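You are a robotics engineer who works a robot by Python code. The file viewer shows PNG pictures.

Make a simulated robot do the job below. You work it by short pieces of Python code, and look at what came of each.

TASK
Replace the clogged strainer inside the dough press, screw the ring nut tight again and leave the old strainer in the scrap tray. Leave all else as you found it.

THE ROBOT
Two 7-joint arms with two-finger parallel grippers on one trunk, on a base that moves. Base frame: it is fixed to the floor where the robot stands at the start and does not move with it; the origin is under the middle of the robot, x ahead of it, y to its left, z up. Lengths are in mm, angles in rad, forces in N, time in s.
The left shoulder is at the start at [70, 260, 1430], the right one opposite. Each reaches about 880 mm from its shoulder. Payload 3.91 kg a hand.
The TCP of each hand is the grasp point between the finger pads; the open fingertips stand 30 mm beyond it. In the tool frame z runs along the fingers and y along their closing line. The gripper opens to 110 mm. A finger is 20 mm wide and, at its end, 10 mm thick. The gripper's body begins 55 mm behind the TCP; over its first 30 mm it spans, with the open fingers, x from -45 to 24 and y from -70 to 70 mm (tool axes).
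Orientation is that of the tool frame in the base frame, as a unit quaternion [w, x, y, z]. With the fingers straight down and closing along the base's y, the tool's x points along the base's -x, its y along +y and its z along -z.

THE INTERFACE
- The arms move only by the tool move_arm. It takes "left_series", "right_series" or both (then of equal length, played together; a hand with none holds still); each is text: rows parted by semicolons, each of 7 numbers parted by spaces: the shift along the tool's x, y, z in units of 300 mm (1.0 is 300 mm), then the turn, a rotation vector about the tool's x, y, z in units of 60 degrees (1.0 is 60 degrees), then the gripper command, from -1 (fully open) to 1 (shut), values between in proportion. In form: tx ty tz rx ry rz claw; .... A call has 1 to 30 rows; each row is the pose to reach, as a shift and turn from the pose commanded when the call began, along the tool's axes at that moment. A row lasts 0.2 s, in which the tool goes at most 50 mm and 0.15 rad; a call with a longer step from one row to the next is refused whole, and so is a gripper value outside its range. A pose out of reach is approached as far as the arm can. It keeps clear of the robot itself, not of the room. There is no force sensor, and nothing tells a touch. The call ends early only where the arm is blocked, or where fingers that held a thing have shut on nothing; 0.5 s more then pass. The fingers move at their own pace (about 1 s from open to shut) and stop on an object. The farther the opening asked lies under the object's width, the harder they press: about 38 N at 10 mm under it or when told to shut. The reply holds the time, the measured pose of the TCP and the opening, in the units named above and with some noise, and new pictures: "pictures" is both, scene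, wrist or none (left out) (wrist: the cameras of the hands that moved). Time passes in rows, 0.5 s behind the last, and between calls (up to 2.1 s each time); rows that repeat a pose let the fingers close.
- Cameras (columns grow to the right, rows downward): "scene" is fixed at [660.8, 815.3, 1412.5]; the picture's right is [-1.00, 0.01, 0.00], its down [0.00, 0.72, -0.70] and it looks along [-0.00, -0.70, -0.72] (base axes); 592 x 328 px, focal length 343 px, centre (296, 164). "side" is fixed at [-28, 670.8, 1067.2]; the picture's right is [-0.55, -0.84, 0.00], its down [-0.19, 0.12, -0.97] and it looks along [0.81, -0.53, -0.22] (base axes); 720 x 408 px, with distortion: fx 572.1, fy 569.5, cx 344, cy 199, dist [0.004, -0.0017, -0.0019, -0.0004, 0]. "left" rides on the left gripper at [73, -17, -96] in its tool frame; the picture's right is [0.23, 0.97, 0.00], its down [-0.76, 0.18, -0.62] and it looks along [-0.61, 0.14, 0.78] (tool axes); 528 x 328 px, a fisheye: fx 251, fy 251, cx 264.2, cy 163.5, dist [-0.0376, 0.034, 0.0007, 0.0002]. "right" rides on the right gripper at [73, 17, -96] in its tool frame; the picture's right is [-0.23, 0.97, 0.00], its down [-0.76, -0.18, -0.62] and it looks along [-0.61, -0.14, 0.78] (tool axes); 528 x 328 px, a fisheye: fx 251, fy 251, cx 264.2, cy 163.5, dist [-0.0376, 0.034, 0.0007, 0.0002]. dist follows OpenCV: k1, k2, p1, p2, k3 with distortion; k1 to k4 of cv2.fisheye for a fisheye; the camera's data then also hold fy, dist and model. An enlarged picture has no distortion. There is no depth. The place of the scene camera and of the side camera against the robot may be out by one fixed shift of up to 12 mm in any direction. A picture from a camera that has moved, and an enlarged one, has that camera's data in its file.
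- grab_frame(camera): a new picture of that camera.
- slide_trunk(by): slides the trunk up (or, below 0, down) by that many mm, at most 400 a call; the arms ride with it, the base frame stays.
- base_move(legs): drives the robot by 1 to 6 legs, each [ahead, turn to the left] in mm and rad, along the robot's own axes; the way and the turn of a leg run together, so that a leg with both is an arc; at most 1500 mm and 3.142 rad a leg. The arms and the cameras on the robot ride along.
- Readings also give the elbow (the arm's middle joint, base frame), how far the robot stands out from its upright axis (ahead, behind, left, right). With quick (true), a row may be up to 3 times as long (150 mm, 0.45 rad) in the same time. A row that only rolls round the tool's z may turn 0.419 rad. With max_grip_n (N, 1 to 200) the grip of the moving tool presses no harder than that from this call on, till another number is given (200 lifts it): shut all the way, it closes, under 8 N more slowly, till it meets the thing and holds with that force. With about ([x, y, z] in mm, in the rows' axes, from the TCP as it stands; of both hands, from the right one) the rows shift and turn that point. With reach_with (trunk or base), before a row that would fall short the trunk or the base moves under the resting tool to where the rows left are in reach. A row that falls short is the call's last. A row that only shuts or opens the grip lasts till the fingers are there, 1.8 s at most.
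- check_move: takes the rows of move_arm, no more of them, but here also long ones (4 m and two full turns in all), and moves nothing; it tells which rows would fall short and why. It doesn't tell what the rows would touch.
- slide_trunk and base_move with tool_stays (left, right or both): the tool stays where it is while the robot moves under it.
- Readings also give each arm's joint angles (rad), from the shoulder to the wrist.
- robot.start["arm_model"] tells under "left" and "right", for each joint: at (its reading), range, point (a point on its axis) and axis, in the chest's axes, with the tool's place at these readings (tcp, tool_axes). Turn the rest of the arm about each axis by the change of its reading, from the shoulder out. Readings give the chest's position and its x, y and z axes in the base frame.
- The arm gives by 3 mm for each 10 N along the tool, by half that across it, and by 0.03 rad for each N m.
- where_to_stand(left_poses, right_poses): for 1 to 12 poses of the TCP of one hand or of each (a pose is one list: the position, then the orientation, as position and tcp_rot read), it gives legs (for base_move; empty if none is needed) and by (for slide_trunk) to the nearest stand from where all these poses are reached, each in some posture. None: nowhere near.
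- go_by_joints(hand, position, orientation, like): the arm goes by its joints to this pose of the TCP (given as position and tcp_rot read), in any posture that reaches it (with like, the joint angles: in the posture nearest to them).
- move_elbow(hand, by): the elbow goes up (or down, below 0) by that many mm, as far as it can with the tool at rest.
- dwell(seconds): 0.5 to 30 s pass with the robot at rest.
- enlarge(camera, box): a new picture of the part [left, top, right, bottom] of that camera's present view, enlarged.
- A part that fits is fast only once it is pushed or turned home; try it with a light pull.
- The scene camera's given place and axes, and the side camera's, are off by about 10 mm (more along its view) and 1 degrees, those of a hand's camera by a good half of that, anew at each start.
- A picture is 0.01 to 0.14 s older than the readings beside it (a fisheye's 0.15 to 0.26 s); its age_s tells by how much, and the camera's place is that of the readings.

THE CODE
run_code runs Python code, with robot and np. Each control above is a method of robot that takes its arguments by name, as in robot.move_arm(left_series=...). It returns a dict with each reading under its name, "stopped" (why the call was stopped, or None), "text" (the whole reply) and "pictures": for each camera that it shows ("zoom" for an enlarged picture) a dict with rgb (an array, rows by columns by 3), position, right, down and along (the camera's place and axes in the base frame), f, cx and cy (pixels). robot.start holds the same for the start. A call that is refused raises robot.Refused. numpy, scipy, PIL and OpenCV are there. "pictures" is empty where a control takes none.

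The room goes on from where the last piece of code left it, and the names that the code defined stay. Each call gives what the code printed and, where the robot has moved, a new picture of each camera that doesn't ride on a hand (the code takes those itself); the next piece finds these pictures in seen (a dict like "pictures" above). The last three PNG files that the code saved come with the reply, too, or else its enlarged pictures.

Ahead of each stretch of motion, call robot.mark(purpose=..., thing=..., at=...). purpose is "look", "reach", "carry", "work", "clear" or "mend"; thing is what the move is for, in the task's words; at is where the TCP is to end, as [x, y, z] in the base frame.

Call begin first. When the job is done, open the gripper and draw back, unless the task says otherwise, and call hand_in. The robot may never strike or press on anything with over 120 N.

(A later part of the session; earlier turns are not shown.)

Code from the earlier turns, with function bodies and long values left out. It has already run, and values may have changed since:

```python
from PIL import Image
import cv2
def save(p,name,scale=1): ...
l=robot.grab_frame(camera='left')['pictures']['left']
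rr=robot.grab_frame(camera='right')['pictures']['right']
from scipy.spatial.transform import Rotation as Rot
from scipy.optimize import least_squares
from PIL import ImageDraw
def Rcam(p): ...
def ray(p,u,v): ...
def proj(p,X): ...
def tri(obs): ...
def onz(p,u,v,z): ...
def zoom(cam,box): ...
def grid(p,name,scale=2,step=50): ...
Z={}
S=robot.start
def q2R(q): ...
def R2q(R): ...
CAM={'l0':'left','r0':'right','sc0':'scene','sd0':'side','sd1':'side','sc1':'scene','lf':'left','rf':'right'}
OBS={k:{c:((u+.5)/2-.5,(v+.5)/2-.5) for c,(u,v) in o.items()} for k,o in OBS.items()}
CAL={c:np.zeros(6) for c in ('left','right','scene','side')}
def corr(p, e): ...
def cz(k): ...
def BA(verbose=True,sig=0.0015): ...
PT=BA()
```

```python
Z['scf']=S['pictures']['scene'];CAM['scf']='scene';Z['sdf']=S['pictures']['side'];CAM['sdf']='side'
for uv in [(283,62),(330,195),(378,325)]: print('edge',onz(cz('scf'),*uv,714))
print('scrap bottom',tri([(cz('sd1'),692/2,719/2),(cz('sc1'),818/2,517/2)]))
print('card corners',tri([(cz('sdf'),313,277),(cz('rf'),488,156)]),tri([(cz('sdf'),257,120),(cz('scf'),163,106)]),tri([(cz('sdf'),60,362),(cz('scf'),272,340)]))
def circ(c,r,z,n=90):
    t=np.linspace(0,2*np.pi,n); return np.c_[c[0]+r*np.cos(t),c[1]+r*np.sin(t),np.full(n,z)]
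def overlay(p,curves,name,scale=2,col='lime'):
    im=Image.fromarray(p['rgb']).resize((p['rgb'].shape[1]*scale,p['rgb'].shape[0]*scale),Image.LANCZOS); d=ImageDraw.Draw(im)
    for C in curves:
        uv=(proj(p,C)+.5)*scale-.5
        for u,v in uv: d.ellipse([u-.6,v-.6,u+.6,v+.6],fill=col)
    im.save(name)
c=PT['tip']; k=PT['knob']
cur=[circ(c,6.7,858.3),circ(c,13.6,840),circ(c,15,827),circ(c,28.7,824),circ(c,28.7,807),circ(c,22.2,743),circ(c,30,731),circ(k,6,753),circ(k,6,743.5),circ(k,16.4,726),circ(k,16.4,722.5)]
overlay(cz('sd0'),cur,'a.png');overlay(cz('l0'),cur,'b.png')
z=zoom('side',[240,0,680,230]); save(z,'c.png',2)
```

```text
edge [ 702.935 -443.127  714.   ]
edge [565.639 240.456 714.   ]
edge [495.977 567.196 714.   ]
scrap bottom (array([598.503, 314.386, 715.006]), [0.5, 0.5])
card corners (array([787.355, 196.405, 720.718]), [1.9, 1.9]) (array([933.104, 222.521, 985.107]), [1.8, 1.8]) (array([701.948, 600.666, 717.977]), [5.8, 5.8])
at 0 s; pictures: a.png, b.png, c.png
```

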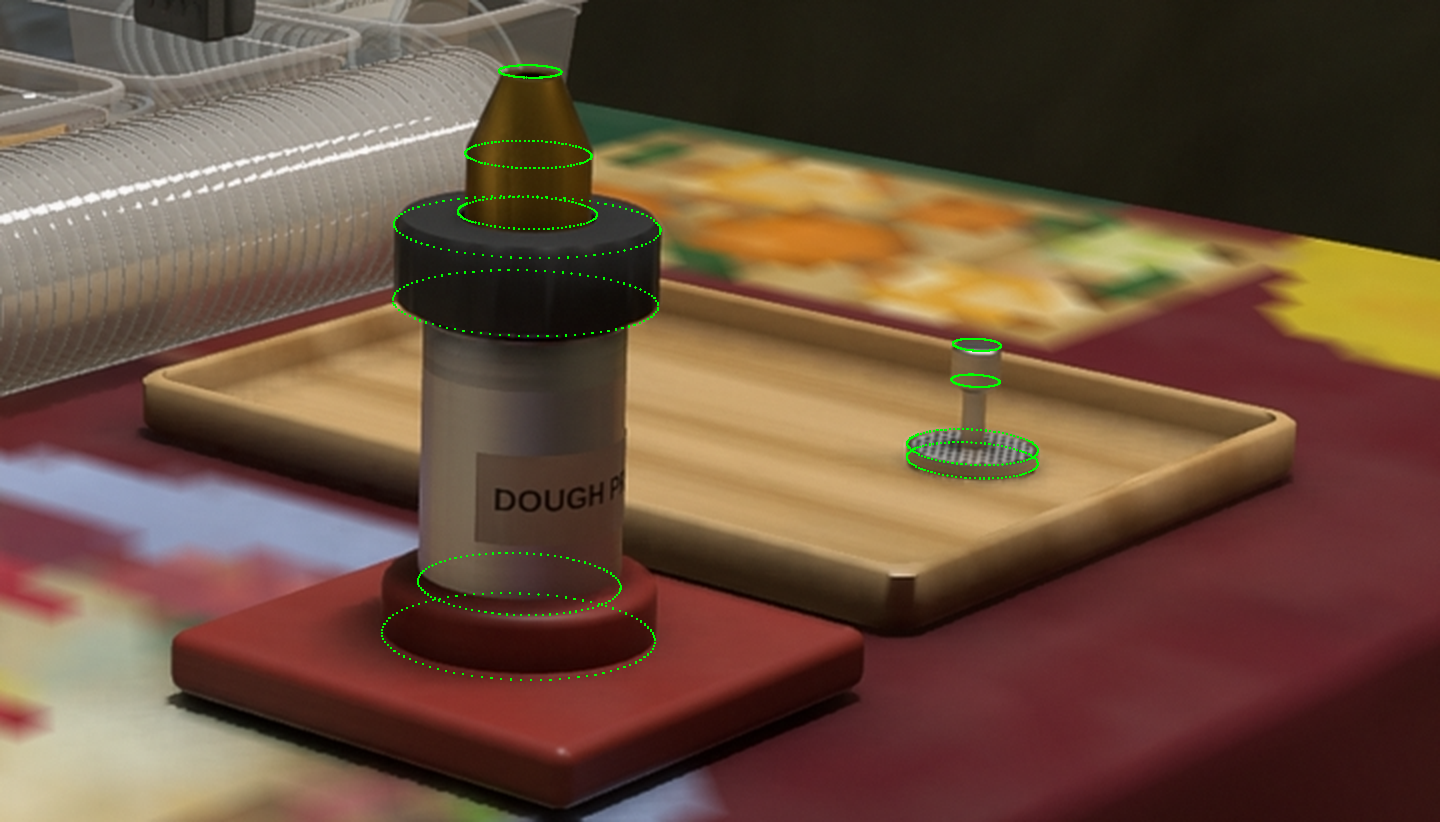

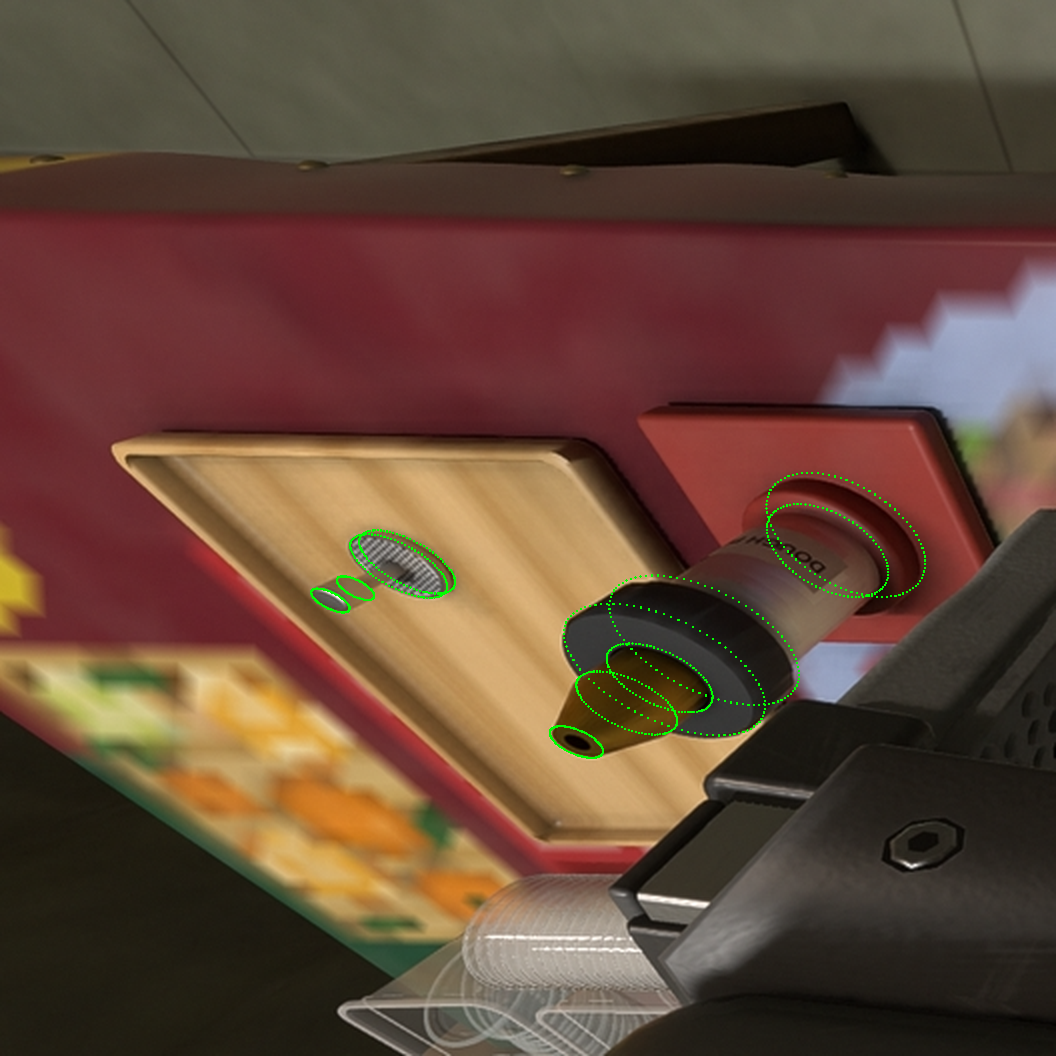

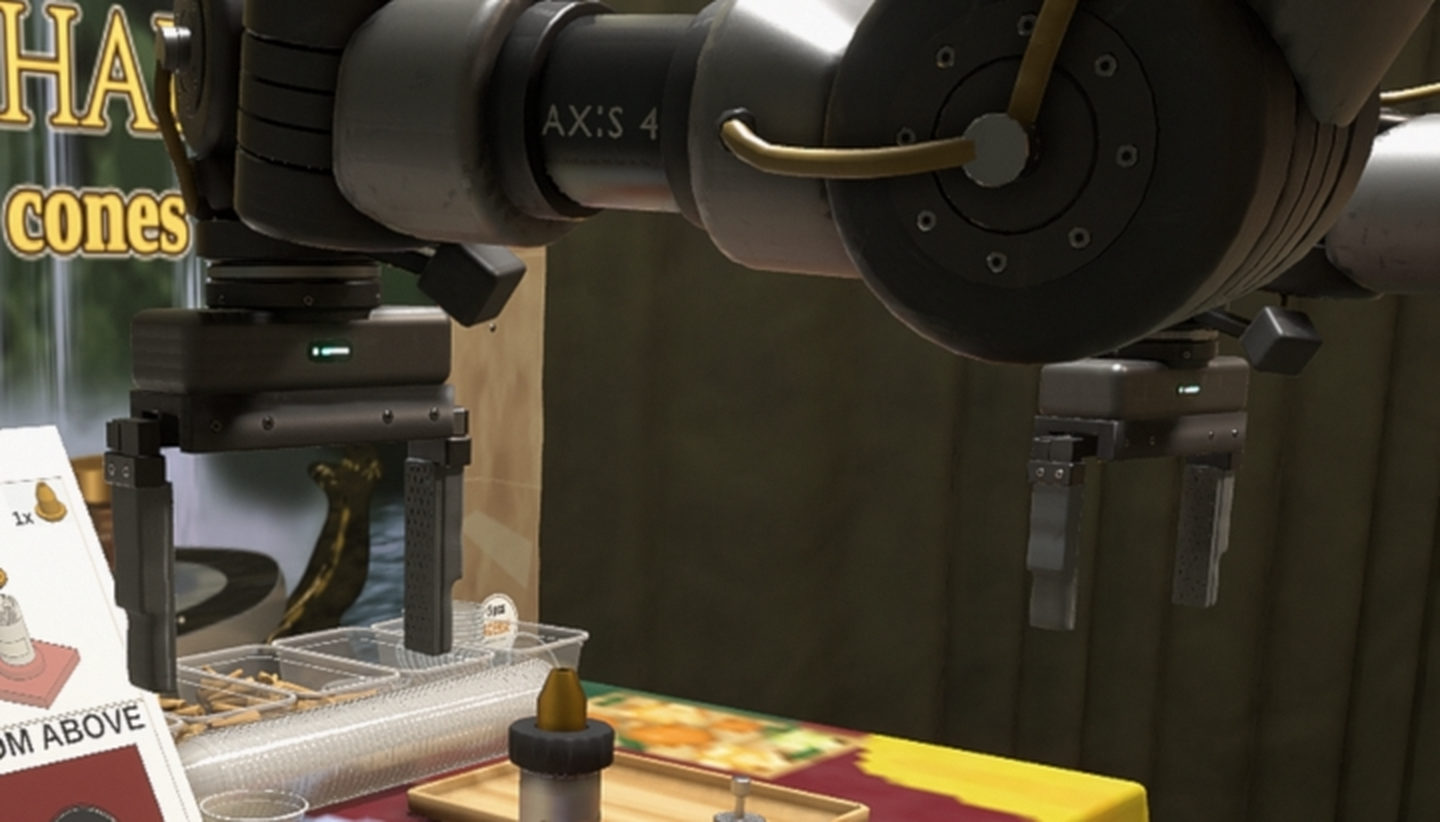

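```python
AM=S['arm_model']
def fk(h,q,full=False):
    m=AM[h]; R=np.eye(3); t=np.zeros(3); pts=[]
    for i in range(7):
        a=np.array(m['axis'][i]);a/=np.linalg.norm(a); p=np.array(m['point'][i])
        pts.append(R@p+t)
        Ri=cv2.Rodrigues(a*(q[i]-m['at'][i]))[0]
        t=t+R@(p-Ri@p); R=R@Ri
    P=R@np.array(m['tcp'])+t; T=R@np.array(m['tool_axes']).T
    return (P,T,np.array(pts)) if full else (P,T)
def Rz(a): return Rot.from_rotvec([0,0,a]).as_matrix()
RD=np.diag([-1.,1,-1])
def down(yaw): return Rz(yaw)@RD
def side(az,tilt,camup=True):
    z=np.array([np.cos(az)*np.cos(tilt),np.sin(az)*np.cos(tilt),-np.sin(tilt)])
    x=np.array([np.cos(az)*np.sin(tilt),np.sin(az)*np.sin(tilt),np.cos(tilt)])*(1 if camup else -1)
    return np.c_[x,np.cross(z,x),z]
def ik(h,P,R,stand,q0=None,w=1.0):
    bx,by,bh,bz=stand; Rb=Rz(bh); Pc=Rb.T@(np.array(P)-[bx,by,bz]); Rc=Rb.T@R
    rg=np.array(AM[h]['range']); mid=rg.mean(1); hf=(rg[:,1]-rg[:,0])/2
    def res(q):
        p,T=fk(h,q)
        return np.r_[(p-Pc),300*cv2.Rodrigues(Rc.T@T)[0].ravel(),w*((q-mid)/hf)**3]
    q0=np.clip(np.array(AM[h]['at']) if q0 is None else np.array(q0),rg[:,0]+.01,rg[:,1]-.01)
    s=least_squares(res,q0,bounds=(rg[:,0],rg[:,1]),max_nfev=200)
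    e=np.linalg.norm(s.fun[:6]); el=Rb@fk(h,s.x,True)[2][3]+[bx,by,bz]
    return s.x,e,el
C=PT['tip'][:2].copy()
for stand in [(200,0,0,1330),(250,0,0,1330),(250,0,0,1280),(230,0,0.2,1300),(230,0,-0.2,1300)]:
    print('STAND',stand)
    for h in ('left','right'):
        for nm,P in (('nut',[*C,838]),('above',[*C,930]),('new',[791,-176,773]),('scrap',[655,277,770])):
            q,e,el=ik(h,P,down(0),stand); print(' ',h,nm,q.round(2),round(e,1),el.round())
        sg=-1 if h=='left' else 1
        for az in (0.3,0.7,1.1):
            R=side(sg*az,0.15); P=np.r_[C,778]-12*R[:,2]
            for q7 in (-2.5,2.5):
                q,e,el=ik(h,P,R,stand,[0.2,0.3,0,1,0,0.5,q7])
                if e<3: print(' ',h,'hold',az,q.round(2),round(e,1),el.round())
```

```text
8  0.35] 0.0 [354. 255. 960.]
  left hold 0.3 [ 0.27  0.1  -1.32  1.02  0.87 -0.03 -2.51] 0.0 [377. 269. 966.]
  left hold 0.3 [-0.05 -0.2  -0.21  1.15 -0.06  0.26  2.9 ] 0.0 [281. 177. 960.]
  left hold 0.7 [ 0.31  0.27 -1.21  1.12  0.4   0.23 -2.55] 0.0 [394. 334. 979.]
  left hold 0.7 [ 0.06 -0.06 -0.1   1.08 -0.59  0.17  2.86] 0.0 [323. 233. 955.]
  left hold 1.1 [ 0.55  0.33 -1.51  0.93  0.29  0.55 -2.34] 0.0 [ 465.  352. 1018.]
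  left hold 1.1 [ 0.37  0.04 -0.06  0.61 -1.08  0.19  2.65] 0.0 [435. 272. 989.]
  right nut [ 0.49 -0.29 -0.53  1.1   0.18 -1.67  0.42] 0.0 [ 463. -136. 1028.]
  right above [ 0.58 -0.26 -0.67  1.31  0.46 -1.96  0.26] 0.0 [ 487. -144. 1041.]
  right new [ 0.54 -0.07 -0.14  0.93 -0.09 -1.48  0.24] 0.0 [ 490. -229. 1023.]
  right scrap [ 0.58 -0.4  -0.99  0.78 -0.62 -1.13  1.65] 106.0 [ 468.  -88. 1056.]
  right hold 0.3 [ 0.33 -0.03 -1.49  0.83  0.97 -0.11 -2.39] 0.0 [ 396. -216.  975.]
  right hold 0.3 [-0.02 -0.33 -0.15  1.04 -0.09  0.31  2.77] 0.0 [ 293. -134.  973.]
  right hold 0.7 [ 0.4   0.17 -1.44  1.    0.58  0.15 -2.42] 0.0 [ 421. -294.  984.]
  right hold 0.7 [ 0.09 -0.12 -0.22  1.03 -0.46  0.2   2.86] 0.0 [ 332. -209.  959.]
  right hold 1.1 [ 0.59  0.21 -1.64  0.86  0.41  0.49 -2.24] 0.0 [ 477. -310. 1016.]
  right hold 1.1 [ 0.38 -0.05 -0.08  0.57 -1.01  0.18  2.61] 0.0 [ 439. -239.  991.]
STAND (250, 0, 0, 1330)
  left nut [ 0.35 -0.14 -0.65  1.43  0.44 -1.81  0.23] 0.0 [471. 188. 989.]
  left above [ 0.36 -0.2  -0.48  1.63  0.   -2.01  0.52] 16.7 [476. 171. 996.]
  left new [ 0.71 -0.4  -0.72  0.54 -0.53 -1.15  1.31] 64.0 [ 560.   93. 1088.]
  left scrap [ 0.   -0.06  0.21  1.7  -0.42 -1.71  0.21] 0.0 [351. 245. 952.]
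  left hold 0.3 [ 0.    0.07 -0.92  1.22  0.61  0.16 -2.87] 0.0 [339. 261. 951.]
  left hold 0.3 [-0.18 -0.18 -0.26  1.27 -0.04  0.26  2.9 ] 0.0 [283. 183. 960.]
  left hold 0.7 [ 0.16  0.3  -1.08  1.27  0.33  0.22 -2.71] 0.0 [392. 346. 967.]
  left hold 0.7 [-0.08 -0.05 -0.12  1.23 -0.57  0.16  2.87] 0.0 [321. 236. 951.]
  left hold 1.1 [ 0.53  0.4  -1.64  1.11  0.43  0.44 -2.33] 0.0 [ 499.  380. 1017.]
  left hold 1.1 [ 0.17  0.04 -0.04  0.92 -1.07  0.12  2.74] 0.0 [414. 273. 963.]
  right nut [ 0.38 -0.24 -0.67  1.31  0.33 -1.76  0.38] 0.0 [ 478. -153. 1002.]
  right above [ 0.41 -0.28 -0.56  1.52  0.   -2.01  0.61] 4.8 [ 488. -142. 1011.]
  right new [ 0.37 -0.06 -0.16  1.21 -0.02 -1.58  0.19] 0.0 [ 486. -231.  990.]
  right scrap [ 0.48 -0.4  -1.02  0.87 -0.58 -1.22  1.64] 92.5 [ 491.  -88. 1038.]
  right hold 0.3 [ 0.22  0.01 -1.43  0.99  1.   -0.06 -2.55] 0.0 [ 406. -232.  962.]
  right hold 0.3 [-0.15 -0.29 -0.26  1.17 -0.03  0.31  2.81] 0.0 [ 295. -144.  970.]
  right hold 0.7 [ 0.21  0.2  -1.2   1.18  0.43  0.18 -2.69] 0.0 [ 410. -307.  964.]
  right hold 0.7 [-0.05 -0.1  -0.25  1.18 -0.43  0.18  2.87] 0.0 [ 330. -214.  953.]
  right hold 1.1 [ 0.54  0.29 -1.69  1.06  0.46  0.37 -2.31] 0.0 [ 508. -340. 1010.]
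  right hold 1.1 [ 0.18 -0.06 -0.04  0.88 -1.02  0.07  2.68] 0.0 [ 417. -236.  964.]
STAND (250, 0, 0, 1280)
  left nut [ 0.4  -0.12 -0.69  1.55  0.43 -1.97  0.28] 0.0 [487. 196. 945.]
  left above [ 0.39 -0.21 -0.48  1.67  0.   -2.01  0.52] 51.5 [484. 166. 951.]
  left new [ 0.76 -0.4  -0.68  0.6  -0.72 -1.24  1.46] 54.5 [ 572.   94. 1050.]
  left scrap [ 0.01 -0.08  0.19  1.86 -0.28 -1.86  0.08] 0.0 [354. 236. 903.]
  left hold 0.3 [ 0.06  0.17 -1.1   1.44  0.76 -0.06 -2.87] 0.0 [356. 298. 904.]
  left hold 0.3 [-0.24 -0.17 -0.31  1.5   0.    0.1   2.91] 0.0 [261. 186. 912.]
  left hold 0.7 [ 0.05  0.3  -0.83  1.5   0.11  0.08 -2.88] 0.0 [357. 351. 913.]
  left hold 0.7 [-0.14 -0.11 -0.03  1.46 -0.65 -0.03  2.9 ] 0.0 [298. 218. 903.]
  left hold 1.1 [ 0.26  0.42 -0.91  1.37 -0.26  0.31 -2.78] 0.0 [430. 392. 942.]
  left hold 1.1 [ 0.09  0.04 -0.02  1.24 -1.07 -0.    2.94] 0.0 [384. 273. 906.]
  right nut [ 0.44 -0.21 -0.75  1.42  0.46 -1.92  0.33] 0.0 [ 496. -160.  959.]
  right above [ 0.45 -0.29 -0.55  1.55 -0.   -2.01  0.61] 39.1 [ 498. -135.  969.]
  right new [ 0.38 -0.05 -0.26  1.36  0.31 -1.75 -0.04] 0.0 [ 489. -234.  941.]
  right scrap [ 0.47 -0.4  -0.96  1.   -0.63 -1.34  1.65] 91.7 [487. -89. 986.]
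  right hold 0.3 [ 0.09  0.05 -1.15  1.33  0.81 -0.05 -2.89] 0.0 [ 365. -250.  903.]
  right hold 0.3 [-0.19 -0.21 -0.46  1.4   0.16  0.14  2.91] 0.0 [ 278. -168.  914.]
  right hold 0.7 [ 0.09  0.21 -0.93  1.44  0.19  0.05 -2.9 ] 0.0 [ 372. -315.  908.]
  right hold 0.7 [-0.12 -0.14 -0.19  1.42 -0.48 -0.01  2.89] 0.0 [ 304. -203.  905.]
  right hold 1.1 [ 0.29  0.32 -0.97  1.34 -0.21  0.25 -2.8 ] 0.0 [ 441. -356.  933.]
  right hold 1.1 [ 0.09 -0.06 -0.05  1.21 -1.01 -0.06  2.88] 0.0 [ 386. -237.  907.]
STAND (230, 0, 0.2, 1300)
  left nut [ 0.47 -0.33 -0.66  1.2   0.24 -1.77  0.29] 0.0 [453. 166. 998.]
  left above [ 0.52 -0.37 -0.57  1.39  0.   -2.01  0.47] 5.0 [ 467.  158. 1012.]
  left new [ 0.7  -0.4  -0.94  0.72 -0.72 -1.08  1.5 ] 125.0 [ 508.  147. 1053.]
  left scrap [ 0.18 -0.04 -0.15  1.58 -0.06 -1.76  0.02] 0.0 [345. 269. 933.]
  left hold 0.3 [ 0.15  0.01 -1.09  1.18  0.55  0.06 -2.85] 0.0 [320. 260. 928.]
  left hold 0.3 [-0.07 -0.21 -0.43  1.23 -0.04  0.16  2.9 ] 0.0 [267. 178. 932.]
  left hold 0.7 [ 0.38  0.21 -1.34  1.2   0.32  0.15 -2.59] 0.0 [381. 346. 954.]
  left hold 0.7 [ 0.06 -0.11 -0.26  1.16 -0.6   0.06  2.88] 0.0 [309. 229. 928.]
  left hold 1.1 [ 0.67  0.22 -1.71  1.01  0.29  0.48 -2.29] 0.0 [ 461.  368. 1003.]
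  left hold 1.1 [ 0.36 -0.07 -0.18  0.73 -1.09  0.07  2.72] 0.0 [412. 271. 958.]
  right nut [ 0.37 -0.08 -0.58  1.53  0.43 -1.92  0.36] 0.0 [ 499. -164.  959.]
  right above [ 0.37 -0.16 -0.39  1.69 -0.   -2.01  0.62] 40.3 [ 495. -138.  965.]
  right new [ 0.29  0.03 -0.04  1.44  0.27 -1.73 -0.04] 0.0 [ 486. -225.  946.]
  right scrap [ 0.63 -0.4  -0.78  0.73 -0.72 -1.28  1.77] 41.9 [ 530.  -33. 1038.]
  right hold 0.3 [ 0.07  0.13 -1.1   1.3   0.94 -0.05 -2.79] 0.0 [ 394. -253.  923.]
  right hold 0.3 [-0.22 -0.23 -0.21  1.41  0.1   0.2   2.9 ] 0.0 [ 283. -158.  936.]
  right hold 0.7 [ 0.01  0.28 -0.81  1.44  0.29  0.11 -2.86] 0.0 [ 390. -317.  930.]
  right hold 0.7 [-0.16 -0.12 -0.01  1.42 -0.48  0.07  2.89] 0.0 [ 312. -204.  924.]
  right hold 1.1 [ 0.16  0.42 -0.82  1.35 -0.13  0.3  -2.79] 0.0 [ 453. -356.  953.]
  right hold 1.1 [ 0.03  0.02  0.08  1.23 -0.97  0.04  2.89] 0.0 [ 392. -242.  923.]
STAND (230, 0, -0.2, 1300)
  left nut [ 0.31 -0.   -0.5   1.65  0.4  -1.95  0.31] 0.0 [486. 198. 948.]
  left above [ 0.3  -0.1  -0.3   1.8   0.   -2.01  0.52] 49.8 [478. 168. 950.]
  left new [ 0.86 -0.4  -0.43  0.3  -0.24 -1.21  1.  ] 5.9 [ 592.   29. 1099.]
  left scrap [-0.07 -0.06  0.38  1.88 -0.14 -1.8  -0.05] 0.0 [351. 229. 921.]
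  left hold 0.3 [ 0.04  0.25 -1.09  1.41  0.93 -0.06 -2.75] 0.0 [392. 303. 928.]
  left hold 0.3 [-0.27 -0.2  -0.08  1.5  -0.04  0.17  2.91] 0.0 [268. 179. 935.]
  left hold 0.7 [-0.04  0.38 -0.75  1.49  0.25  0.14 -2.81] 0.0 [381. 357. 940.]
  left hold 0.7 [-0.18 -0.1   0.15  1.46 -0.65  0.06  2.9 ] 0.0 [306. 218. 924.]
  left hold 1.1 [ 0.19  0.56 -0.96  1.39  0.01  0.38 -2.66] 0.0 [464. 402. 976.]
  left hold 1.1 [ 0.01  0.08  0.17  1.24 -1.07  0.07  2.91] 0.0 [391. 271. 924.]
  right nut [ 0.48 -0.4  -0.65  1.11 -0.02 -1.71  0.57] 8.8 [ 456. -143. 1010.]
  right above [ 0.64 -0.4  -0.91  1.21  0.72 -2.01  0.07] 3.4 [ 495. -145. 1041.]
  right new [ 0.7  -0.14 -0.33  0.74 -0.75 -1.41  0.89] 0.0 [ 517. -261. 1034.]
  right scrap [ 0.41 -0.4  -1.14  1.04 -0.5  -1.24  1.5 ] 141.9 [ 424. -127.  995.]
  right hold 0.3 [ 0.29 -0.08 -1.46  0.98  0.83 -0.07 -2.6 ] 0.0 [ 369. -230.  943.]
  right hold 0.3 [-0.06 -0.31 -0.45  1.11  0.01  0.22  2.83] 0.0 [ 279. -144.  943.]
  right hold 0.7 [ 0.43  0.1  -1.5   1.1   0.45  0.1  -2.51] 0.0 [ 404. -307.  957.]
  right hold 0.7 [ 0.06 -0.24 -0.22  1.07 -0.6   0.04  2.74] 0.0 [ 315. -185.  936.]
  right hold 1.1 [ 0.62  0.12 -1.6   0.96  0.17  0.45 -2.4 ] 0.0 [ 459. -328.  991.]
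  right hold 1.1 [ 0.36 -0.15 -0.22  0.69 -1.01  0.06  2.69] 0.0 [ 416. -239.  961.]
at 0 s; pictures: none, as the robot has not moved
```

```python
import time
def margin(h,q):
    rg=np.array(AM[h]['range']); return np.minimum(q-rg[:,0],rg[:,1]-q)
def ikm(h,P,R,stand,q0=None):
    bx,by,bh,bz=stand; Rb=Rz(bh); Pc=Rb.T@(np.array(P)-[bx,by,bz]); Rc=Rb.T@R
    rg=np.array(AM[h]['range']); lo=rg[:,0].copy(); lo[3]=0.3
    def res(q):
        p,T=fk(h,q); m=np.minimum(q-lo,rg[:,1]-q)
        return np.r_[(p-Pc),300*cv2.Rodrigues(Rc.T@T)[0].ravel(),4*np.exp(-m/0.2)]
    q0=np.clip(np.array(AM[h]['at']) if q0 is None else np.array(q0),rg[:,0]+.01,rg[:,1]-.01)
    s=least_squares(res,q0,bounds=(rg[:,0],rg[:,1]),max_nfev=40)
    e=np.linalg.norm(s.fun[:6]); el=Rb@fk(h,s.x,True)[2][3]+[bx,by,bz]
    return s.x,e,el,np.minimum(s.x-lo,rg[:,1]-s.x).min()-e/100
TG={'above':[*C,905],'new':[791,-176,770],'scrapup':[655,277,850]}
t=time.time();out=[]
for hd in (-0.3,-0.45,-0.6):
  for d in (180,230,280):
    for bz in (1330,1370):
        st=(d*np.cos(hd),d*np.sin(hd),hd,bz)
        ms=[ikm('left',P,down(-0.5),st)[3] for P in TG.values()]
        R=side(0.6,0.12); ms.append(ikm('right',np.r_[C,778]-12*R[:,2],R,st,[0.3,0.2,-1.3,1.1,0.5,0.1,-2.5])[3])
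        out.append((min(ms),np.round(st,2),np.round(ms,2)))
        if time.time()-t>50: break
out.sort(key=lambda a:-a[0])
for o in out: print(o)
print(time.time()-t)
```

```text
(np.float64(-0.08564041300125376), array([ 267.49,  -82.75,   -0.3 , 1370.  ]), array([ 0.  ,  0.33,  0.17, -0.09]))
(np.float64(-0.13199485925407742), array([ 171.96,  -53.19,   -0.3 , 1330.  ]), array([-0.1 , -0.08,  0.06, -0.13]))
(np.float64(-0.21706442610414492), array([ 219.73,  -67.97,   -0.3 , 1330.  ]), array([-0.22,  0.27,  0.04,  0.04]))
(np.float64(-0.22550725347161943), array([ 219.73,  -67.97,   -0.3 , 1370.  ]), array([ 0.03,  0.2 ,  0.17, -0.23]))
(np.float64(-0.2823562931742837), array([ 267.49,  -82.75,   -0.3 , 1330.  ]), array([-0.28,  0.31,  0.04,  0.13]))
(np.float64(-0.2971524894288923), array([ 252.13, -121.79,   -0.45, 1330.  ]), array([-0.3 ,  0.38,  0.04, -0.29]))
(np.float64(-0.40923250232725084), array([ 207.1 , -100.04,   -0.45, 1330.  ]), array([-0.27,  0.43,  0.05, -0.41]))
(np.float64(-0.43565034978516837), array([ 171.96,  -53.19,   -0.3 , 1370.  ]), array([ 0.08, -0.33,  0.18, -0.44]))
(np.float64(-0.5285381339927262), array([ 252.13, -121.79,   -0.45, 1370.  ]), array([-0.01,  0.4 ,  0.17, -0.53]))
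(np.float64(-0.556014432561295), array([ 162.08,  -78.29,   -0.45, 1330.  ]), array([-0.19,  0.39,  0.06, -0.56]))
(np.float64(-0.6481618608100138), array([ 207.1 , -100.04,   -0.45, 1370.  ]), array([ 0.01,  0.45,  0.18, -0.65]))
(np.float64(-0.7968643369126891), array([ 162.08,  -78.29,   -0.45, 1370.  ]), array([ 0.04,  0.21,  0.18, -0.8 ]))
(np.float64(-0.8269422712363018), array([ 231.09, -158.1 ,   -0.6 , 1330.  ]), array([-0.3 ,  0.34,  0.05, -0.83]))
(np.float64(-0.9156448766857934), array([ 189.83, -129.87,   -0.6 , 1330.  ]), array([-0.29,  0.43,  0.05, -0.92]))
(np.float64(-1.0306168302209429), array([ 148.56, -101.64,   -0.6 , 1330.  ]), array([-0.24,  0.53,  0.06, -1.03]))
(np.float64(-1.032862491339118), array([ 231.09, -158.1 ,   -0.6 , 1370.  ]), array([-0.01,  0.5 ,  0.18, -1.03]))
(np.float64(-1.125287242436925), array([ 189.83, -129.87,   -0.6 , 1370.  ]), array([-0.  ,  0.53,  0.18, -1.13]))
(np.float64(-1.2433868213200427), array([ 148.56, -101.64,   -0.6 , 1370.  ]), array([ 0.02,  0.5 ,  0.19, -1.24]))
2.5292563438415527
at 0 s; pictures: none, as the robot has not moved
```

```python
from scipy.optimize import minimize
def score(v,W,H,names,verbose=False):
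    st=(v[0]*100,v[1]*100,v[2]*.3,1330+v[3]*100); az=v[4]
    T={'nut':[*C,838],'above':[*C,897],'new':[791,-176,770],'newup':[791,-176,820],'scrap':[655,265,775]}
    ms=[];
    for n in names:
        q,e,el,m=ikm(W,T[n],down(0),st); ms.append(m)
        if verbose: print(' ',W,n,q.round(2),round(e,1),el.round(),round(m,2))
    R=side(az,0.15); q,e,el,m=ikm(H,np.r_[C,780]-12*R[:,2],R,st,[0.3,0.2,-1.3,1.1,0.5,0.1,-2.5]); ms.append(m)
    if verbose: print(' ',H,'hold',q.round(2),round(e,1),el.round(),round(m,2)); print('stand',np.round(st,2),'az',az)
    gap=602-(st[0]*0.98+st[1]*0.198)-284
    return np.log(np.sum(np.exp(-np.array(ms)*20)))/20+max(0,30-gap)/100
for W,H,v0 in (('left','right',[2.4,-.5,-.6,.2,.4]),('right','left',[2.4,.6,.9,.2,-.4])):
    s=minimize(score,v0,args=(W,H,['nut','above','new','newup','scrap']),method='Nelder-Mead',options=dict(maxfev=250,initial_simplex=np.vstack([v0,v0+0.25*np.eye(5)])))
    score(s.x,W,H,['nut','above','new','newup','scrap'],True)
```

```text
left nut [ 0.02  0.04 -0.39  1.7   0.35 -1.71  0.11] 0.0 [ 441.  138. 1019.] 0.3
  left above [ 0.03  0.02 -0.32  1.87  0.1  -1.89  0.28] 0.1 [ 444.  134. 1019.] 0.11
  left new [ 0.55 -0.22 -0.71  0.67 -0.54 -1.17  1.28] 0.1 [ 607.   22. 1097.] 0.18
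  left newup [ 0.6  -0.18 -0.72  0.81 -0.97 -1.25  1.71] 0.0 [ 626.   36. 1106.] 0.22
  left scrap [-0.11  0.02  0.64  1.58 -0.91 -1.47  0.34] 0.0 [ 391.  164. 1018.] 0.42
  right hold [ 0.28 -0.19 -1.31  0.49  0.28  0.6  -2.72] 0.3 [ 485. -290. 1047.] 0.19
stand [ 317.8  -118.57   -0.06 1396.44] az 0.9717181894703764
  right nut [ 0.22 -0.04 -0.42  1.47  0.43 -1.7  -0.03] 0.0 [ 435.  -62. 1020.] 0.3
  right above [ 0.23 -0.04 -0.35  1.66  0.13 -1.89  0.2 ] 0.1 [ 438.  -65. 1021.] 0.12
  right new [ 0.4   0.07  0.15  0.99  0.   -1.39 -0.19] 0.0 [ 497. -120. 1046.] 0.47
  right newup [ 0.43  0.15  0.21  1.08 -0.85 -1.51  0.58] 0.0 [ 505. -154. 1055.] 0.5
  right scrap [ 0.46 -0.27 -0.88  0.84 -0.71 -1.27  1.56] 0.1 [ 503.   33. 1070.] 0.13
  left hold [ 0.31 -0.18 -1.17  0.5   0.31  0.54 -2.71] 0.3 [ 457.  333. 1037.] 0.19
stand [ 258.8   173.61   -0.02 1382.35] az -0.8744675027251326
at 0 s; pictures: none, as the robot has not moved
```

```python
from scipy.spatial.transform import Slerp
ST=(308,-105,-0.10,1385); AZ=0.8; TILT=0.15
for n,P in {'nut':[*C,838],'above':[*C,900],'new':[791,-176,770],'newup':[780,-140,885],'scrap':[655,275,770],'scrapup':[660,250,850],'nutdown':[650,145,748],'nozdown':[725,160,755]}.items():
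    q,e,el,m=ikm('left',P,down(0),ST); print(n,q.round(2),round(e,1),el.round(),round(m,2))
RH=side(AZ,TILT)
for back,up in ((16,0),(80,0),(130,0)):
    q,e,el,m=ikm('right',np.r_[C,783+up]-back*RH[:,2],RH,ST,[0.3,0.2,-1.3,1.1,0.5,0.1,-2.5]); print('hold',back,q.round(2),round(e,1),el.round(),round(m,2))
    q,e,el,m=ikm('right',np.r_[C,783+up]-back*RH[:,2],RH,ST,[0.3,0.2,0,1.1,0,0.1,2.5]); print('hold+',back,q.round(2),round(e,1),el.round(),round(m,2))
CMD={'left':[np.array([555.9,301.9,952.1]),RD.copy()],'right':[np.array([555.8,-206.6,920.2]),RD.copy()]}
OPEN={'left':110.,'right':110.}
def claw(o): return float(np.clip(1-2*o/110.,-1,1))
def rows(h,poses):
    P0,R0=CMD[h]; out=[]
    for P,R,o in poses:
        t=R0.T@(np.array(P)-P0)/300; rv=Rot.from_matrix(R0.T@R).as_rotvec()/(np.pi/3)
        out.append(' '.join('%.6f'%v for v in (*t,*rv,claw(o))))
    return '; '.join(out)
def ease(n):
    t=np.arange(1,n+1)/n
    return 0.5*t+0.5*(3*t*t-2*t**3)
def line(A,B,n=None,v=35,w=0.11,e=True):
    (P0,R0,o0),(P1,R1,o1)=A,B; P0=np.array(P0,float);P1=np.array(P1,float)
    rv=Rot.from_matrix(R0.T@R1).as_rotvec()
    if n is None: n=int(max(1,np.ceil(np.linalg.norm(P1-P0)/v),np.ceil(np.linalg.norm(rv)/w)))
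    return [(P0+(P1-P0)*s,R0@Rot.from_rotvec(rv*s).as_matrix(),o0+(o1-o0)*s) for s in (ease(n) if e else np.arange(1,n+1)/n)]
def cur(h): return (CMD[h][0].copy(),CMD[h][1].copy(),OPEN[h])
def rel(P,R,st=ST): return Rz(-st[2])@(np.array(P)-[st[0],st[1],st[3]-1430]),Rz(-st[2])@R
PR,RR=rel(np.r_[C,783]-130*RH[:,2],RH); print(PR,Rot.from_matrix(RD.T@RR).as_rotvec())
PL,RL=rel([C[0]-45,C[1]+45,900],down(0)); print(PL)
# base legs
def legs_end(L):
    x=y=h=0
    for d,a in L:
        for i in range(50): h+=a/100; x+=d/50*np.cos(h); y+=d/50*np.sin(h); h+=a/100
    return np.array([x,y,h])
s=least_squares(lambda v:(legs_end([(70,v[0]),(v[1],v[2])])-ST[:3])*[1,1,300],[-.5,250,.4]); print(s.x)
```

```text
nut [ 0.03  0.04 -0.37  1.72  0.28 -1.74  0.19] 0.0 [ 444.  147. 1008.] 0.27
above [ 0.04  0.02 -0.3   1.9   0.08 -1.94  0.32] 0.2 [ 449.  139. 1008.] 0.07
new [ 0.57 -0.21 -0.68  0.68 -0.58 -1.19  1.33] 0.1 [ 610.   27. 1090.] 0.19
newup [ 0.34 -0.17 -0.66  1.39  0.42 -1.78  0.36] 0.0 [ 543.   51. 1045.] 0.23
scrap [-0.09 -0.01  0.71  1.6  -0.93 -1.5   0.32] 0.0 [ 394.  166. 1006.] 0.4
scrapup [-0.18  0.03  0.29  1.94  0.37 -1.78 -0.55] 0.0 [ 365.  170. 1008.] 0.22
nutdown [-0.18  0.12  0.1   1.61 -0.85 -1.39  0.86] 0.0 [ 373.  199. 1010.] 0.52
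nozdown [ 0.01  0.12  0.16  1.44 -0.86 -1.42  0.79] 0.0 [ 444.  193. 1010.] 0.52
hold 16 [ 0.24 -0.16 -1.4   0.62  0.49  0.42 -2.62] 0.1 [ 452. -289. 1028.] 0.24
hold+ 16 [ 0.09 -0.26 -0.49  0.66 -0.38  0.45  2.72] 0.1 [ 421. -268. 1026.] 0.15
hold 80 [ 0.26  0.04 -1.72  0.93  0.74  0.2  -2.47] 0.0 [ 447. -367. 1018.] 0.45
hold+ 80 [-0.12 -0.16 -0.38  1.   -0.51  0.31  2.67] 0.0 [ 344. -297. 1013.] 0.24
hold 130 [ 0.25  0.17 -1.79  1.12  0.82  0.15 -2.5 ] 0.0 [ 435. -414. 1017.] 0.5
hold+ 130 [-0.24 -0.11 -0.3   1.17 -0.6   0.25  2.66] 0.0 [ 297. -314. 1014.] 0.29
[324.255  72.197 847.427] [-1.536  0.742  1.786]
[354.889 213.168 945.   ]
[ -0.578 258.905   0.478]
at 0 s; pictures: none, as the robot has not moved
```

```python
PL=np.array([395,245,950.])
n=24
pl=line(cur('left'),(PL,RD,90),n=n); pr=line(cur('right'),(PR,RR,85),n=n)
r=robot.check_move(left_series=rows('left',pl),right_series=rows('right',pr)); print(r['text'])
q=np.array(AM['right']['at'])
for P,R,o in pr[::3]+[pr[-1]]:
    q,e,el,m=ikm('right',P,R,(0,0,0,1430),q); print(P.round(),(P-190*R[:,2]).round(),q.round(2),round(e,1),el.round())
print(ikm('left',PL,RD,(0,0,0,1430)))
```

```text
left hand would fall short: row 6, 7, 8, 9, 10, 11, 12, 13, 14, 15, 16, 17, 18, 19, 20, 21, 22, 23, 24 (row 6: the arm would meet the robot's body; short by 7.0 mm and 0.0 rad; another posture of the arm reaches the last pose; with reach_with the robot looks for a place from which the rows are in reach)
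right hand would fall short: row 5, 6, 7, 8, 9, 10, 11, 12, 13, 14, 15, 16, 17, 18, 19, 20, 21, 22, 23, 24 (row 5: the arm would meet the robot's body; short by 11.0 mm and 0.07 rad; another posture of the arm reaches the last pose; with reach_with the robot looks for a place from which the rows are in reach)
[ 550. -200.  918.] [ 554. -207. 1108.] [ 0.42 -0.05 -0.2   1.29  0.48 -1.73 -0.22] 0.0 [ 250. -234. 1097.]
[ 528. -173.  911.] [ 541. -209. 1097.] [ 0.39 -0.13 -0.11  1.29  0.66 -1.77 -0.28] 0.0 [ 242. -207. 1096.]
[ 498. -137.  902.] [ 516. -213. 1076.] [ 0.37 -0.23  0.02  1.27  0.95 -1.81 -0.41] 0.0 [ 233. -173. 1098.]
[464. -96. 891.] [ 474. -212. 1041.] [ 0.35 -0.36  0.24  1.25  1.2  -1.82 -0.56] 0.1 [ 222. -133. 1106.]
[428. -53. 880.] [ 416. -201.  998.] [ 0.31 -0.4   0.36  1.24  1.47 -1.98 -0.66] 23.8 [ 206. -122. 1104.]
[393. -10. 869.] [ 349. -175.  953.] [ 0.98 -0.33  2.51  1.18  1.46 -0.8  -1.77] 0.4 [ 358. -155. 1207.]
[361.  28. 859.] [ 285. -137.  915.] [ 0.81 -0.35  2.57  1.03  1.47 -1.03 -1.63] 8.9 [ 314. -148. 1162.]
[336.  58. 851.] [232. -97. 887.] [ 0.66 -0.4   2.5   0.89  1.47 -1.31 -1.47] 4.0 [ 268. -129. 1134.]
[324.  72. 847.] [207. -75. 876.] [ 0.6  -0.4   2.56  0.82  1.44 -1.36 -1.43] 0.9 [ 248. -128. 1122.]
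(array([-0.008,  0.027, -0.085,  1.969,  0.068, -1.959,  0.022]), np.float64(0.22558759530753186), array([  97.603,  267.532, 1051.566]), np.float64(0.046351902569561995))
at 0 s; pictures: scene, side
```

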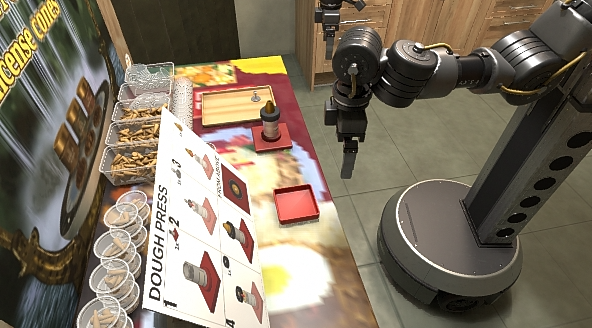

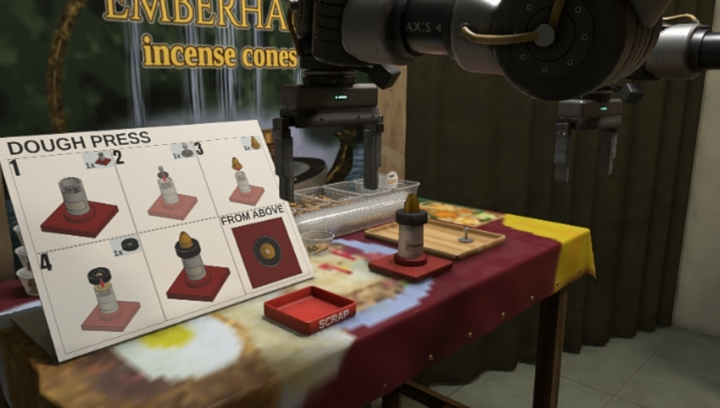

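```python
def jpath(h,q0,q1,A,B,n,stand=(0,0,0,1430)):
    Rb=Rz(stand[2]); tb=np.array([stand[0],stand[1],stand[3]])
    def F(q):
        p,T=fk(h,q); return Rb@p+tb,Rot.from_matrix(Rb@T).as_matrix()
    p0,T0=F(q0);p1,T1=F(q1); d0=A[0]-p0;d1=np.array(B[0])-p1
    r0=Rot.from_matrix(T0.T@A[1]).as_rotvec();r1=Rot.from_matrix(T1.T@B[1]).as_rotvec(); out=[]
    for s in ease(n):
        p,T=F(q0+(q1-q0)*s); out.append((p+d0+(d1-d0)*s,T@Rot.from_rotvec(r0+(r1-r0)*s).as_matrix(),A[2]+(B[2]-A[2])*s))
    return out
def steps(h,ps):
    ps=[cur(h)]+ps
    return max(np.linalg.norm(a[0]-b[0]) for a,b in zip(ps,ps[1:])),max(Rot.from_matrix(a[1].T@b[1]).magnitude() for a,b in zip(ps,ps[1:]))
q1,e,el,m=ikm('right',PR,RR,(0,0,0,1430),[-.2,-.1,-.3,1.1,-.6,.2,2.6]);print(q1,e,el)
n=26
pr=jpath('right',np.array(AM['right']['at']),q1,cur('right'),(PR,RR,85),n); print(steps('right',pr))
pl=[]
for i,s in enumerate(ease(n)):
    t=(i+1)/n
    pl.append((CMD['left'][0]+(PL-CMD['left'][0])*(3*t*t-2*t**3)**1.3,down(-1.4*(1-(1-t)**2)),110-20*s))
print(steps('left',pl))
r=robot.check_move(left_series=rows('left',pl),right_series=rows('right',pr)); print(r['text'])
for P,R,o in pr[::3]+[pr[-1]]: print(P.round())
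```

```text
[-0.239 -0.112 -0.297  1.166 -0.604  0.25   2.657] 0.011866055560880981 [   9.722 -208.698 1058.796]
(np.float64(21.643854648772432), 0.14169126407180616)
(np.float64(10.78773377663008), 0.10562130177514792)
left hand would fall short: row 2, 3, 4, 5, 6, 7, 8, 9, 10, 11, 12, 13, 14, 15, 16, 17, 18, 19, 20, 21, 22, 23, 24, 25, 26 (row 2: the arm would meet the robot's body; short by 1.0 mm and 0.105 rad; another posture of the arm reaches the last pose; with reach_with the robot looks for a place from which the rows are in reach)
[ 556. -203.  913.]
[ 554. -185.  884.]
[ 547. -156.  852.]
[ 529. -115.  823.]
[498. -66. 805.]
[457. -17. 800.]
[411.  24. 809.]
[367.  53. 825.]
[333.  69. 843.]
[324.  72. 847.]
at 0 s; pictures: scene, side
```

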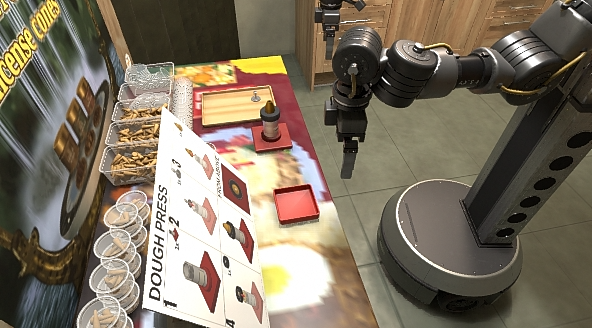

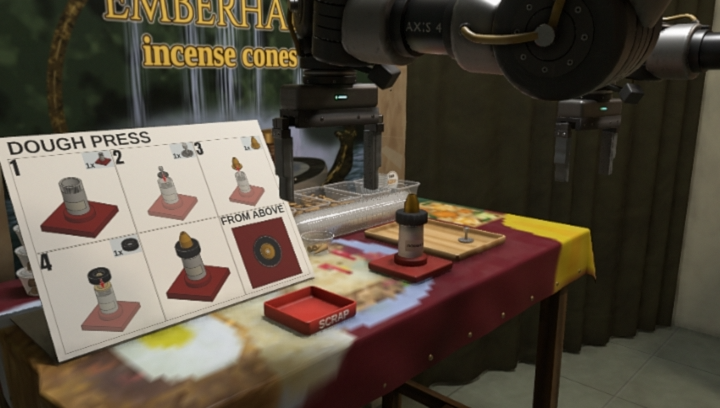

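```python
for P in ([556,302,930],[556,302,915],[556,302,900],[556,302,880],[404,173,895],[404,173,883],[404,173,865],[404,173,845]):
    P=np.array(P,float)
    ps=[(np.r_[CMD['left'][0][:2],P[2]],RD,90),(P,RD,90)]+[(P,down(a),90) for a in (-.25,-.5,-1,-2,-2.9,-1.5,0,.5,1,2,2.6)]
    r=robot.check_move(left_series=rows('left',ps)); print(P,ikm('left',P,RD,(0,0,0,1430))[0].round(2),r['text'][:260])
```

```text
[556. 302. 930.] [ 0.41  0.05  0.01  1.34  0.22 -1.75 -0.24] every row is in reach
[556. 302. 915.] [ 0.4   0.04  0.05  1.3   0.12 -1.7  -0.17] every row is in reach
[556. 302. 900.] [ 0.47  0.07  0.24  1.13 -0.9  -1.63  0.66] every row is in reach
[556. 302. 880.] [ 0.47  0.11  0.15  1.07 -0.84 -1.54  0.65] every row is in reach
[404. 173. 895.] [ 0.03  0.04 -0.35  1.76  0.22 -1.78  0.13] every row is in reach
[404. 173. 883.] [ 0.03  0.04 -0.37  1.72  0.28 -1.74  0.09] every row is in reach
[404. 173. 865.] [ 0.03  0.03 -0.37  1.66  0.34 -1.68  0.04] every row is in reach
[404. 173. 845.] [ 0.01 -0.01 -0.23  1.61 -0.08 -1.62  0.31] every row is in reach
at 0 s; pictures: scene, side
```

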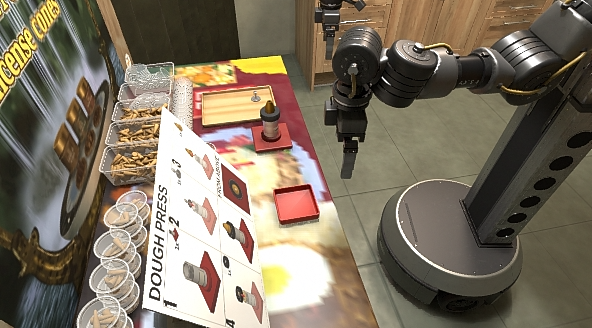

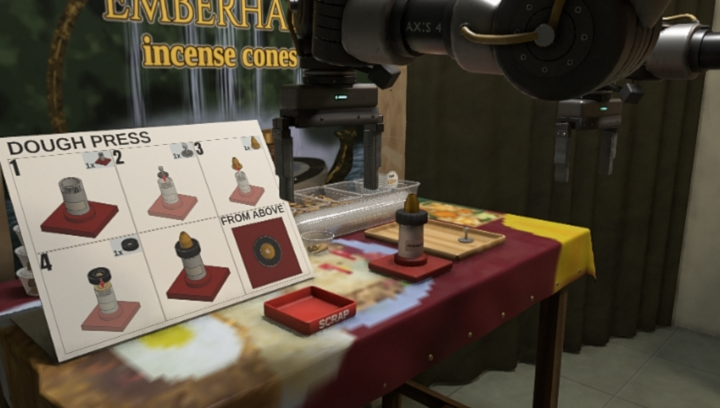

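```python
for yaw in (-1.5,-1.0,-0.6,0.6,1.0):
    P=np.array([404,173,883.])
    ps=[(np.r_[CMD['left'][0][:2],P[2]],RD,90),(P,RD,90),(P,down(yaw),90)]+[(P+[0,0,d],down(yaw),90) for d in (30,45,55,62,70,80)]
    r=robot.check_move(left_series=rows('left',ps)); print(yaw,r['text'][:200])
PL=np.array([400,245,940.])
n=28
pr=jpath('right',np.array(AM['right']['at']),q1,cur('right'),(PR,RR,85),n)
pl=[]
for i,s in enumerate(ease(n)):
    t=(i+1)/n; P=CMD['left'][0]+(PL-CMD['left'][0])*(3*t*t-2*t**3)**1.5
    P[2]=940+12*np.exp(-t*12)-17*np.sin(np.pi*t**0.6)
    tt=max(0,(t-0.07)/0.93)
    pl.append((P,down(-1.4*(1-(1-tt)**2)),110-20*s))
print(steps('left',pl),[round(p[0][2]) for p in pl])
r=robot.check_move(left_series=rows('left',pl),right_series=rows('right',pr)); print(r['text'])
```

```text
-1.5 left hand would fall short: row 4 (row 4: the arm would meet the robot's body; short by 29.0 mm and 0.0 rad; another posture of the arm reaches the last pose; with reach_with the robot looks for a pla
-1.0 left hand would fall short: row 4 (row 4: the arm would meet the robot's body; short by 28.0 mm and 0.0 rad; another posture of the arm reaches the last pose; with reach_with the robot looks for a pla
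-0.6 left hand would fall short: row 4, 5, 6, 7, 8, 9 (row 4: the arm would meet the robot's body; short by 21.0 mm and 0.0 rad; another posture of the arm reaches the last pose; with reach_with the robot 
0.6 every row is in reach
1.0 every row is in reach
(np.float64(11.299315852960657), 0.10529706159258694) [941, 935, 931, 928, 926, 925, 924, 923, 923, 923, 924, 924, 924, 925, 926, 927, 928, 929, 930, 931, 932, 933, 934, 935, 937, 938, 939, 940]
every row is in reach
at 0 s; pictures: scene, side
```

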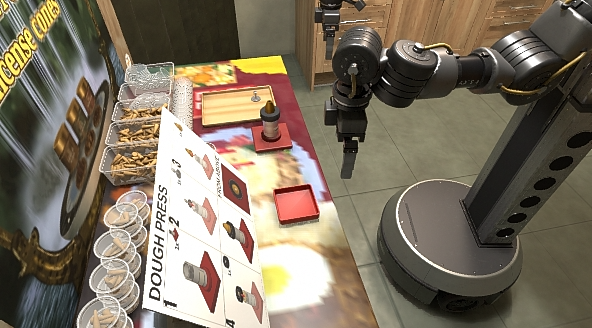

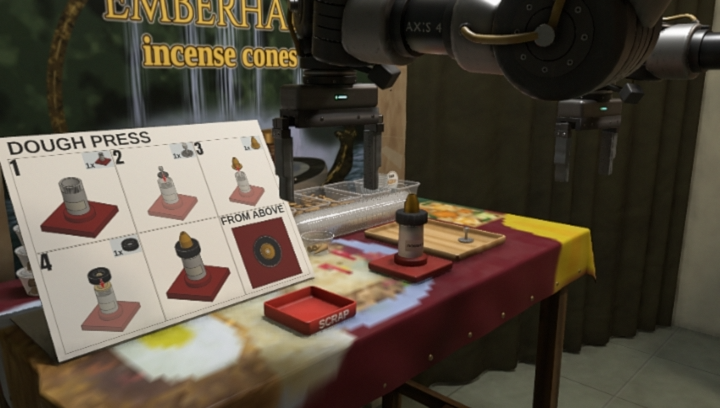

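```python
LOG=[]
FING={'l110a':zoom('left',[90,80,200,190]),'l110b':zoom('left',[310,120,420,230])}
def show(r):
    print('t',r['time'],'stopped',r['stopped'],'chest',r.get('chest position'),'base',r.get('robot x, y, heading'))
    for h in ('left','right'):
        P=np.array(r[h+'_position']);R=q2R(r[h+'_tcp_rot'])
        print(h,P,'err',(P-CMD[h][0]).round(1),'rot err',Rot.from_matrix(R@CMD[h][1].T).as_rotvec().round(4),'open',r[h+'_opening'],'q',r[h+'_joint angles'])
def go(left=None,right=None,check=True,**kw):
    global LAST
    a={}
    if left: a['left_series']=rows('left',left)
    if right: a['right_series']=rows('right',right)
    if check:
        c=robot.check_move(**a)
        if 'every row is in reach' not in c['text']: raise RuntimeError(c['text'])
    r=robot.move_arm(**a,**kw)
    for h,ps in (('left',left),('right',right)):
        if ps: CMD[h]=[np.array(ps[-1][0],float),ps[-1][1].copy()]; OPEN[h]=ps[-1][2]
    LAST=r; LOG.append((r,{h:cur(h) for h in CMD})); show(r); return r
robot.mark(purpose='reach',thing='ring nut and barrel of the dough press',at=[727,27,838])
r=go(pl,pr); print(r['text'])
```

```text
t 8.4 stopped None chest [-0.4, 0.7, 1429.1] base [1.6, 0.2, -0.002]
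left [399.5 244.3 940.2] err [-0.5 -0.7  0.2] rot err [0.003 0.003 0.001] open 88.9 q [0.0, -0.08, 0.08, 1.93, -0.232, -1.934, -1.264]
right [325.2  72.7 848.4] err [0.9 0.5 1. ] rot err [ 0.004 -0.004 -0.001] open 86.2 q [-0.246, -0.152, -0.211, 1.154, -0.682, 0.218, 2.59]
time: 8.4
left_position: [399.5, 244.3, 940.2]
left_tcp_rot: [-0.002, 0.644, 0.765, 0.0]
left_opening: 88.9
left_joint angles: [0.0, -0.08, 0.08, 1.93, -0.232, -1.934, -1.264]
left_elbow: [103.3, 231.1, 1053.7]
right_position: [325.2, 72.7, 848.4]
right_tcp_rot: [-0.284, 0.681, 0.329, 0.589]
right_opening: 86.2
right_joint angles: [-0.246, -0.152, -0.211, 1.154, -0.682, 0.218, 2.59]
right_elbow: [6.6, -198.4, 1060.4]
left joints allow a turn about the tool's z of: [1.222, -0.524]
right joints allow a turn about the tool's z of: [0.0, -6.283]
trunk travel left (down, up): [-940.0, 0.0]
robot x, y, heading: [1.6, 0.2, -0.002]
stands out: [461.0, 284.0, 342.0, 325.0]
chest position: [-0.4, 0.7, 1429.1]
chest axes: [[1.0, 0.0, -0.0001], [0.0, 1.0, -0.0001], [0.0001, 0.0001, 1.0]]
at 8 s; pictures: scene, side, 036_zoom.png, 037_zoom.png
```

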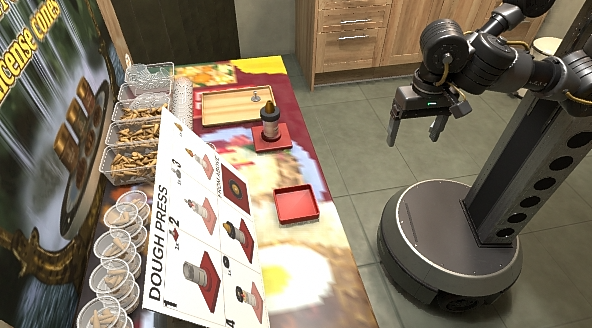

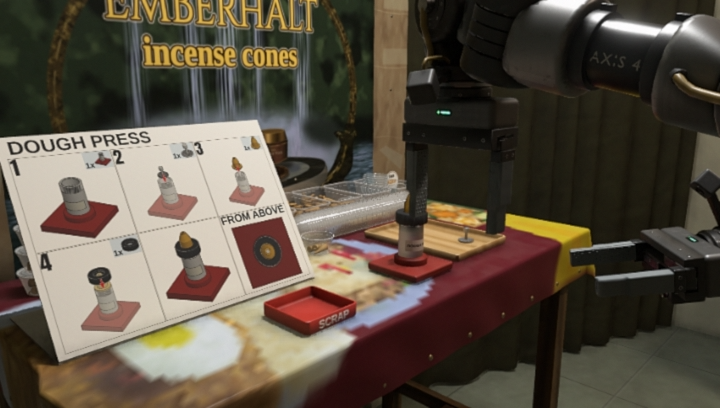

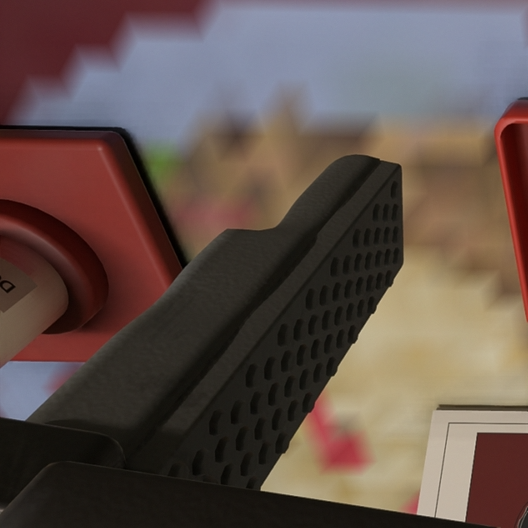

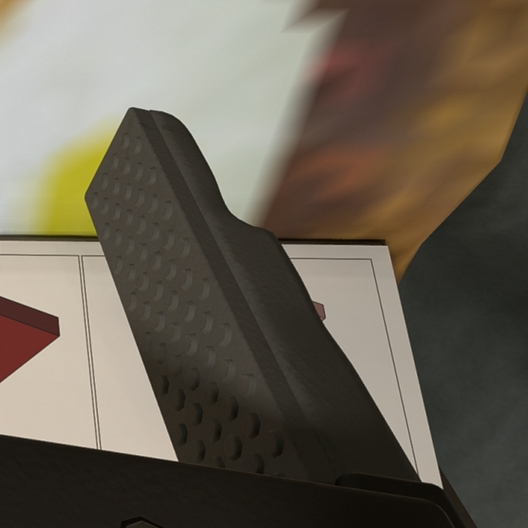

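```python
robot.mark(purpose='reach',thing='ring nut of the dough press',at=[730,99,940])
r=robot.base_move(legs=[[70,-0.578],[259,0.478]]); print(r['text']); RB=r
```

```text
time: 12.7
left_position: [726.6, 105.9, 941.4]
left_tcp_rot: [0.0, 0.678, 0.735, 0.001]
left_opening: 88.9
left_joint angles: [0.002, -0.08, 0.08, 1.927, -0.232, -1.934, -1.262]
left_elbow: [424.4, 119.4, 1052.6]
right_position: [635.5, -58.0, 846.7]
right_tcp_rot: [-0.257, 0.696, 0.299, 0.6]
right_opening: 86.2
right_joint angles: [-0.239, -0.11, -0.307, 1.169, -0.595, 0.251, 2.663]
right_elbow: [299.9, -310.1, 1058.9]
trunk travel left (down, up): [-940.0, 0.0]
robot x, y, heading: [307.3, -101.5, -0.088]
stands out: [459.0, 284.0, 341.0, 324.0]
chest position: [303.8, -104.4, 1430.0]
chest axes: [[0.9961, -0.0881, 0.0023], [0.0881, 0.9961, 0.0008], [-0.0024, -0.0006, 1.0]]
at 13 s; pictures: scene, side
```

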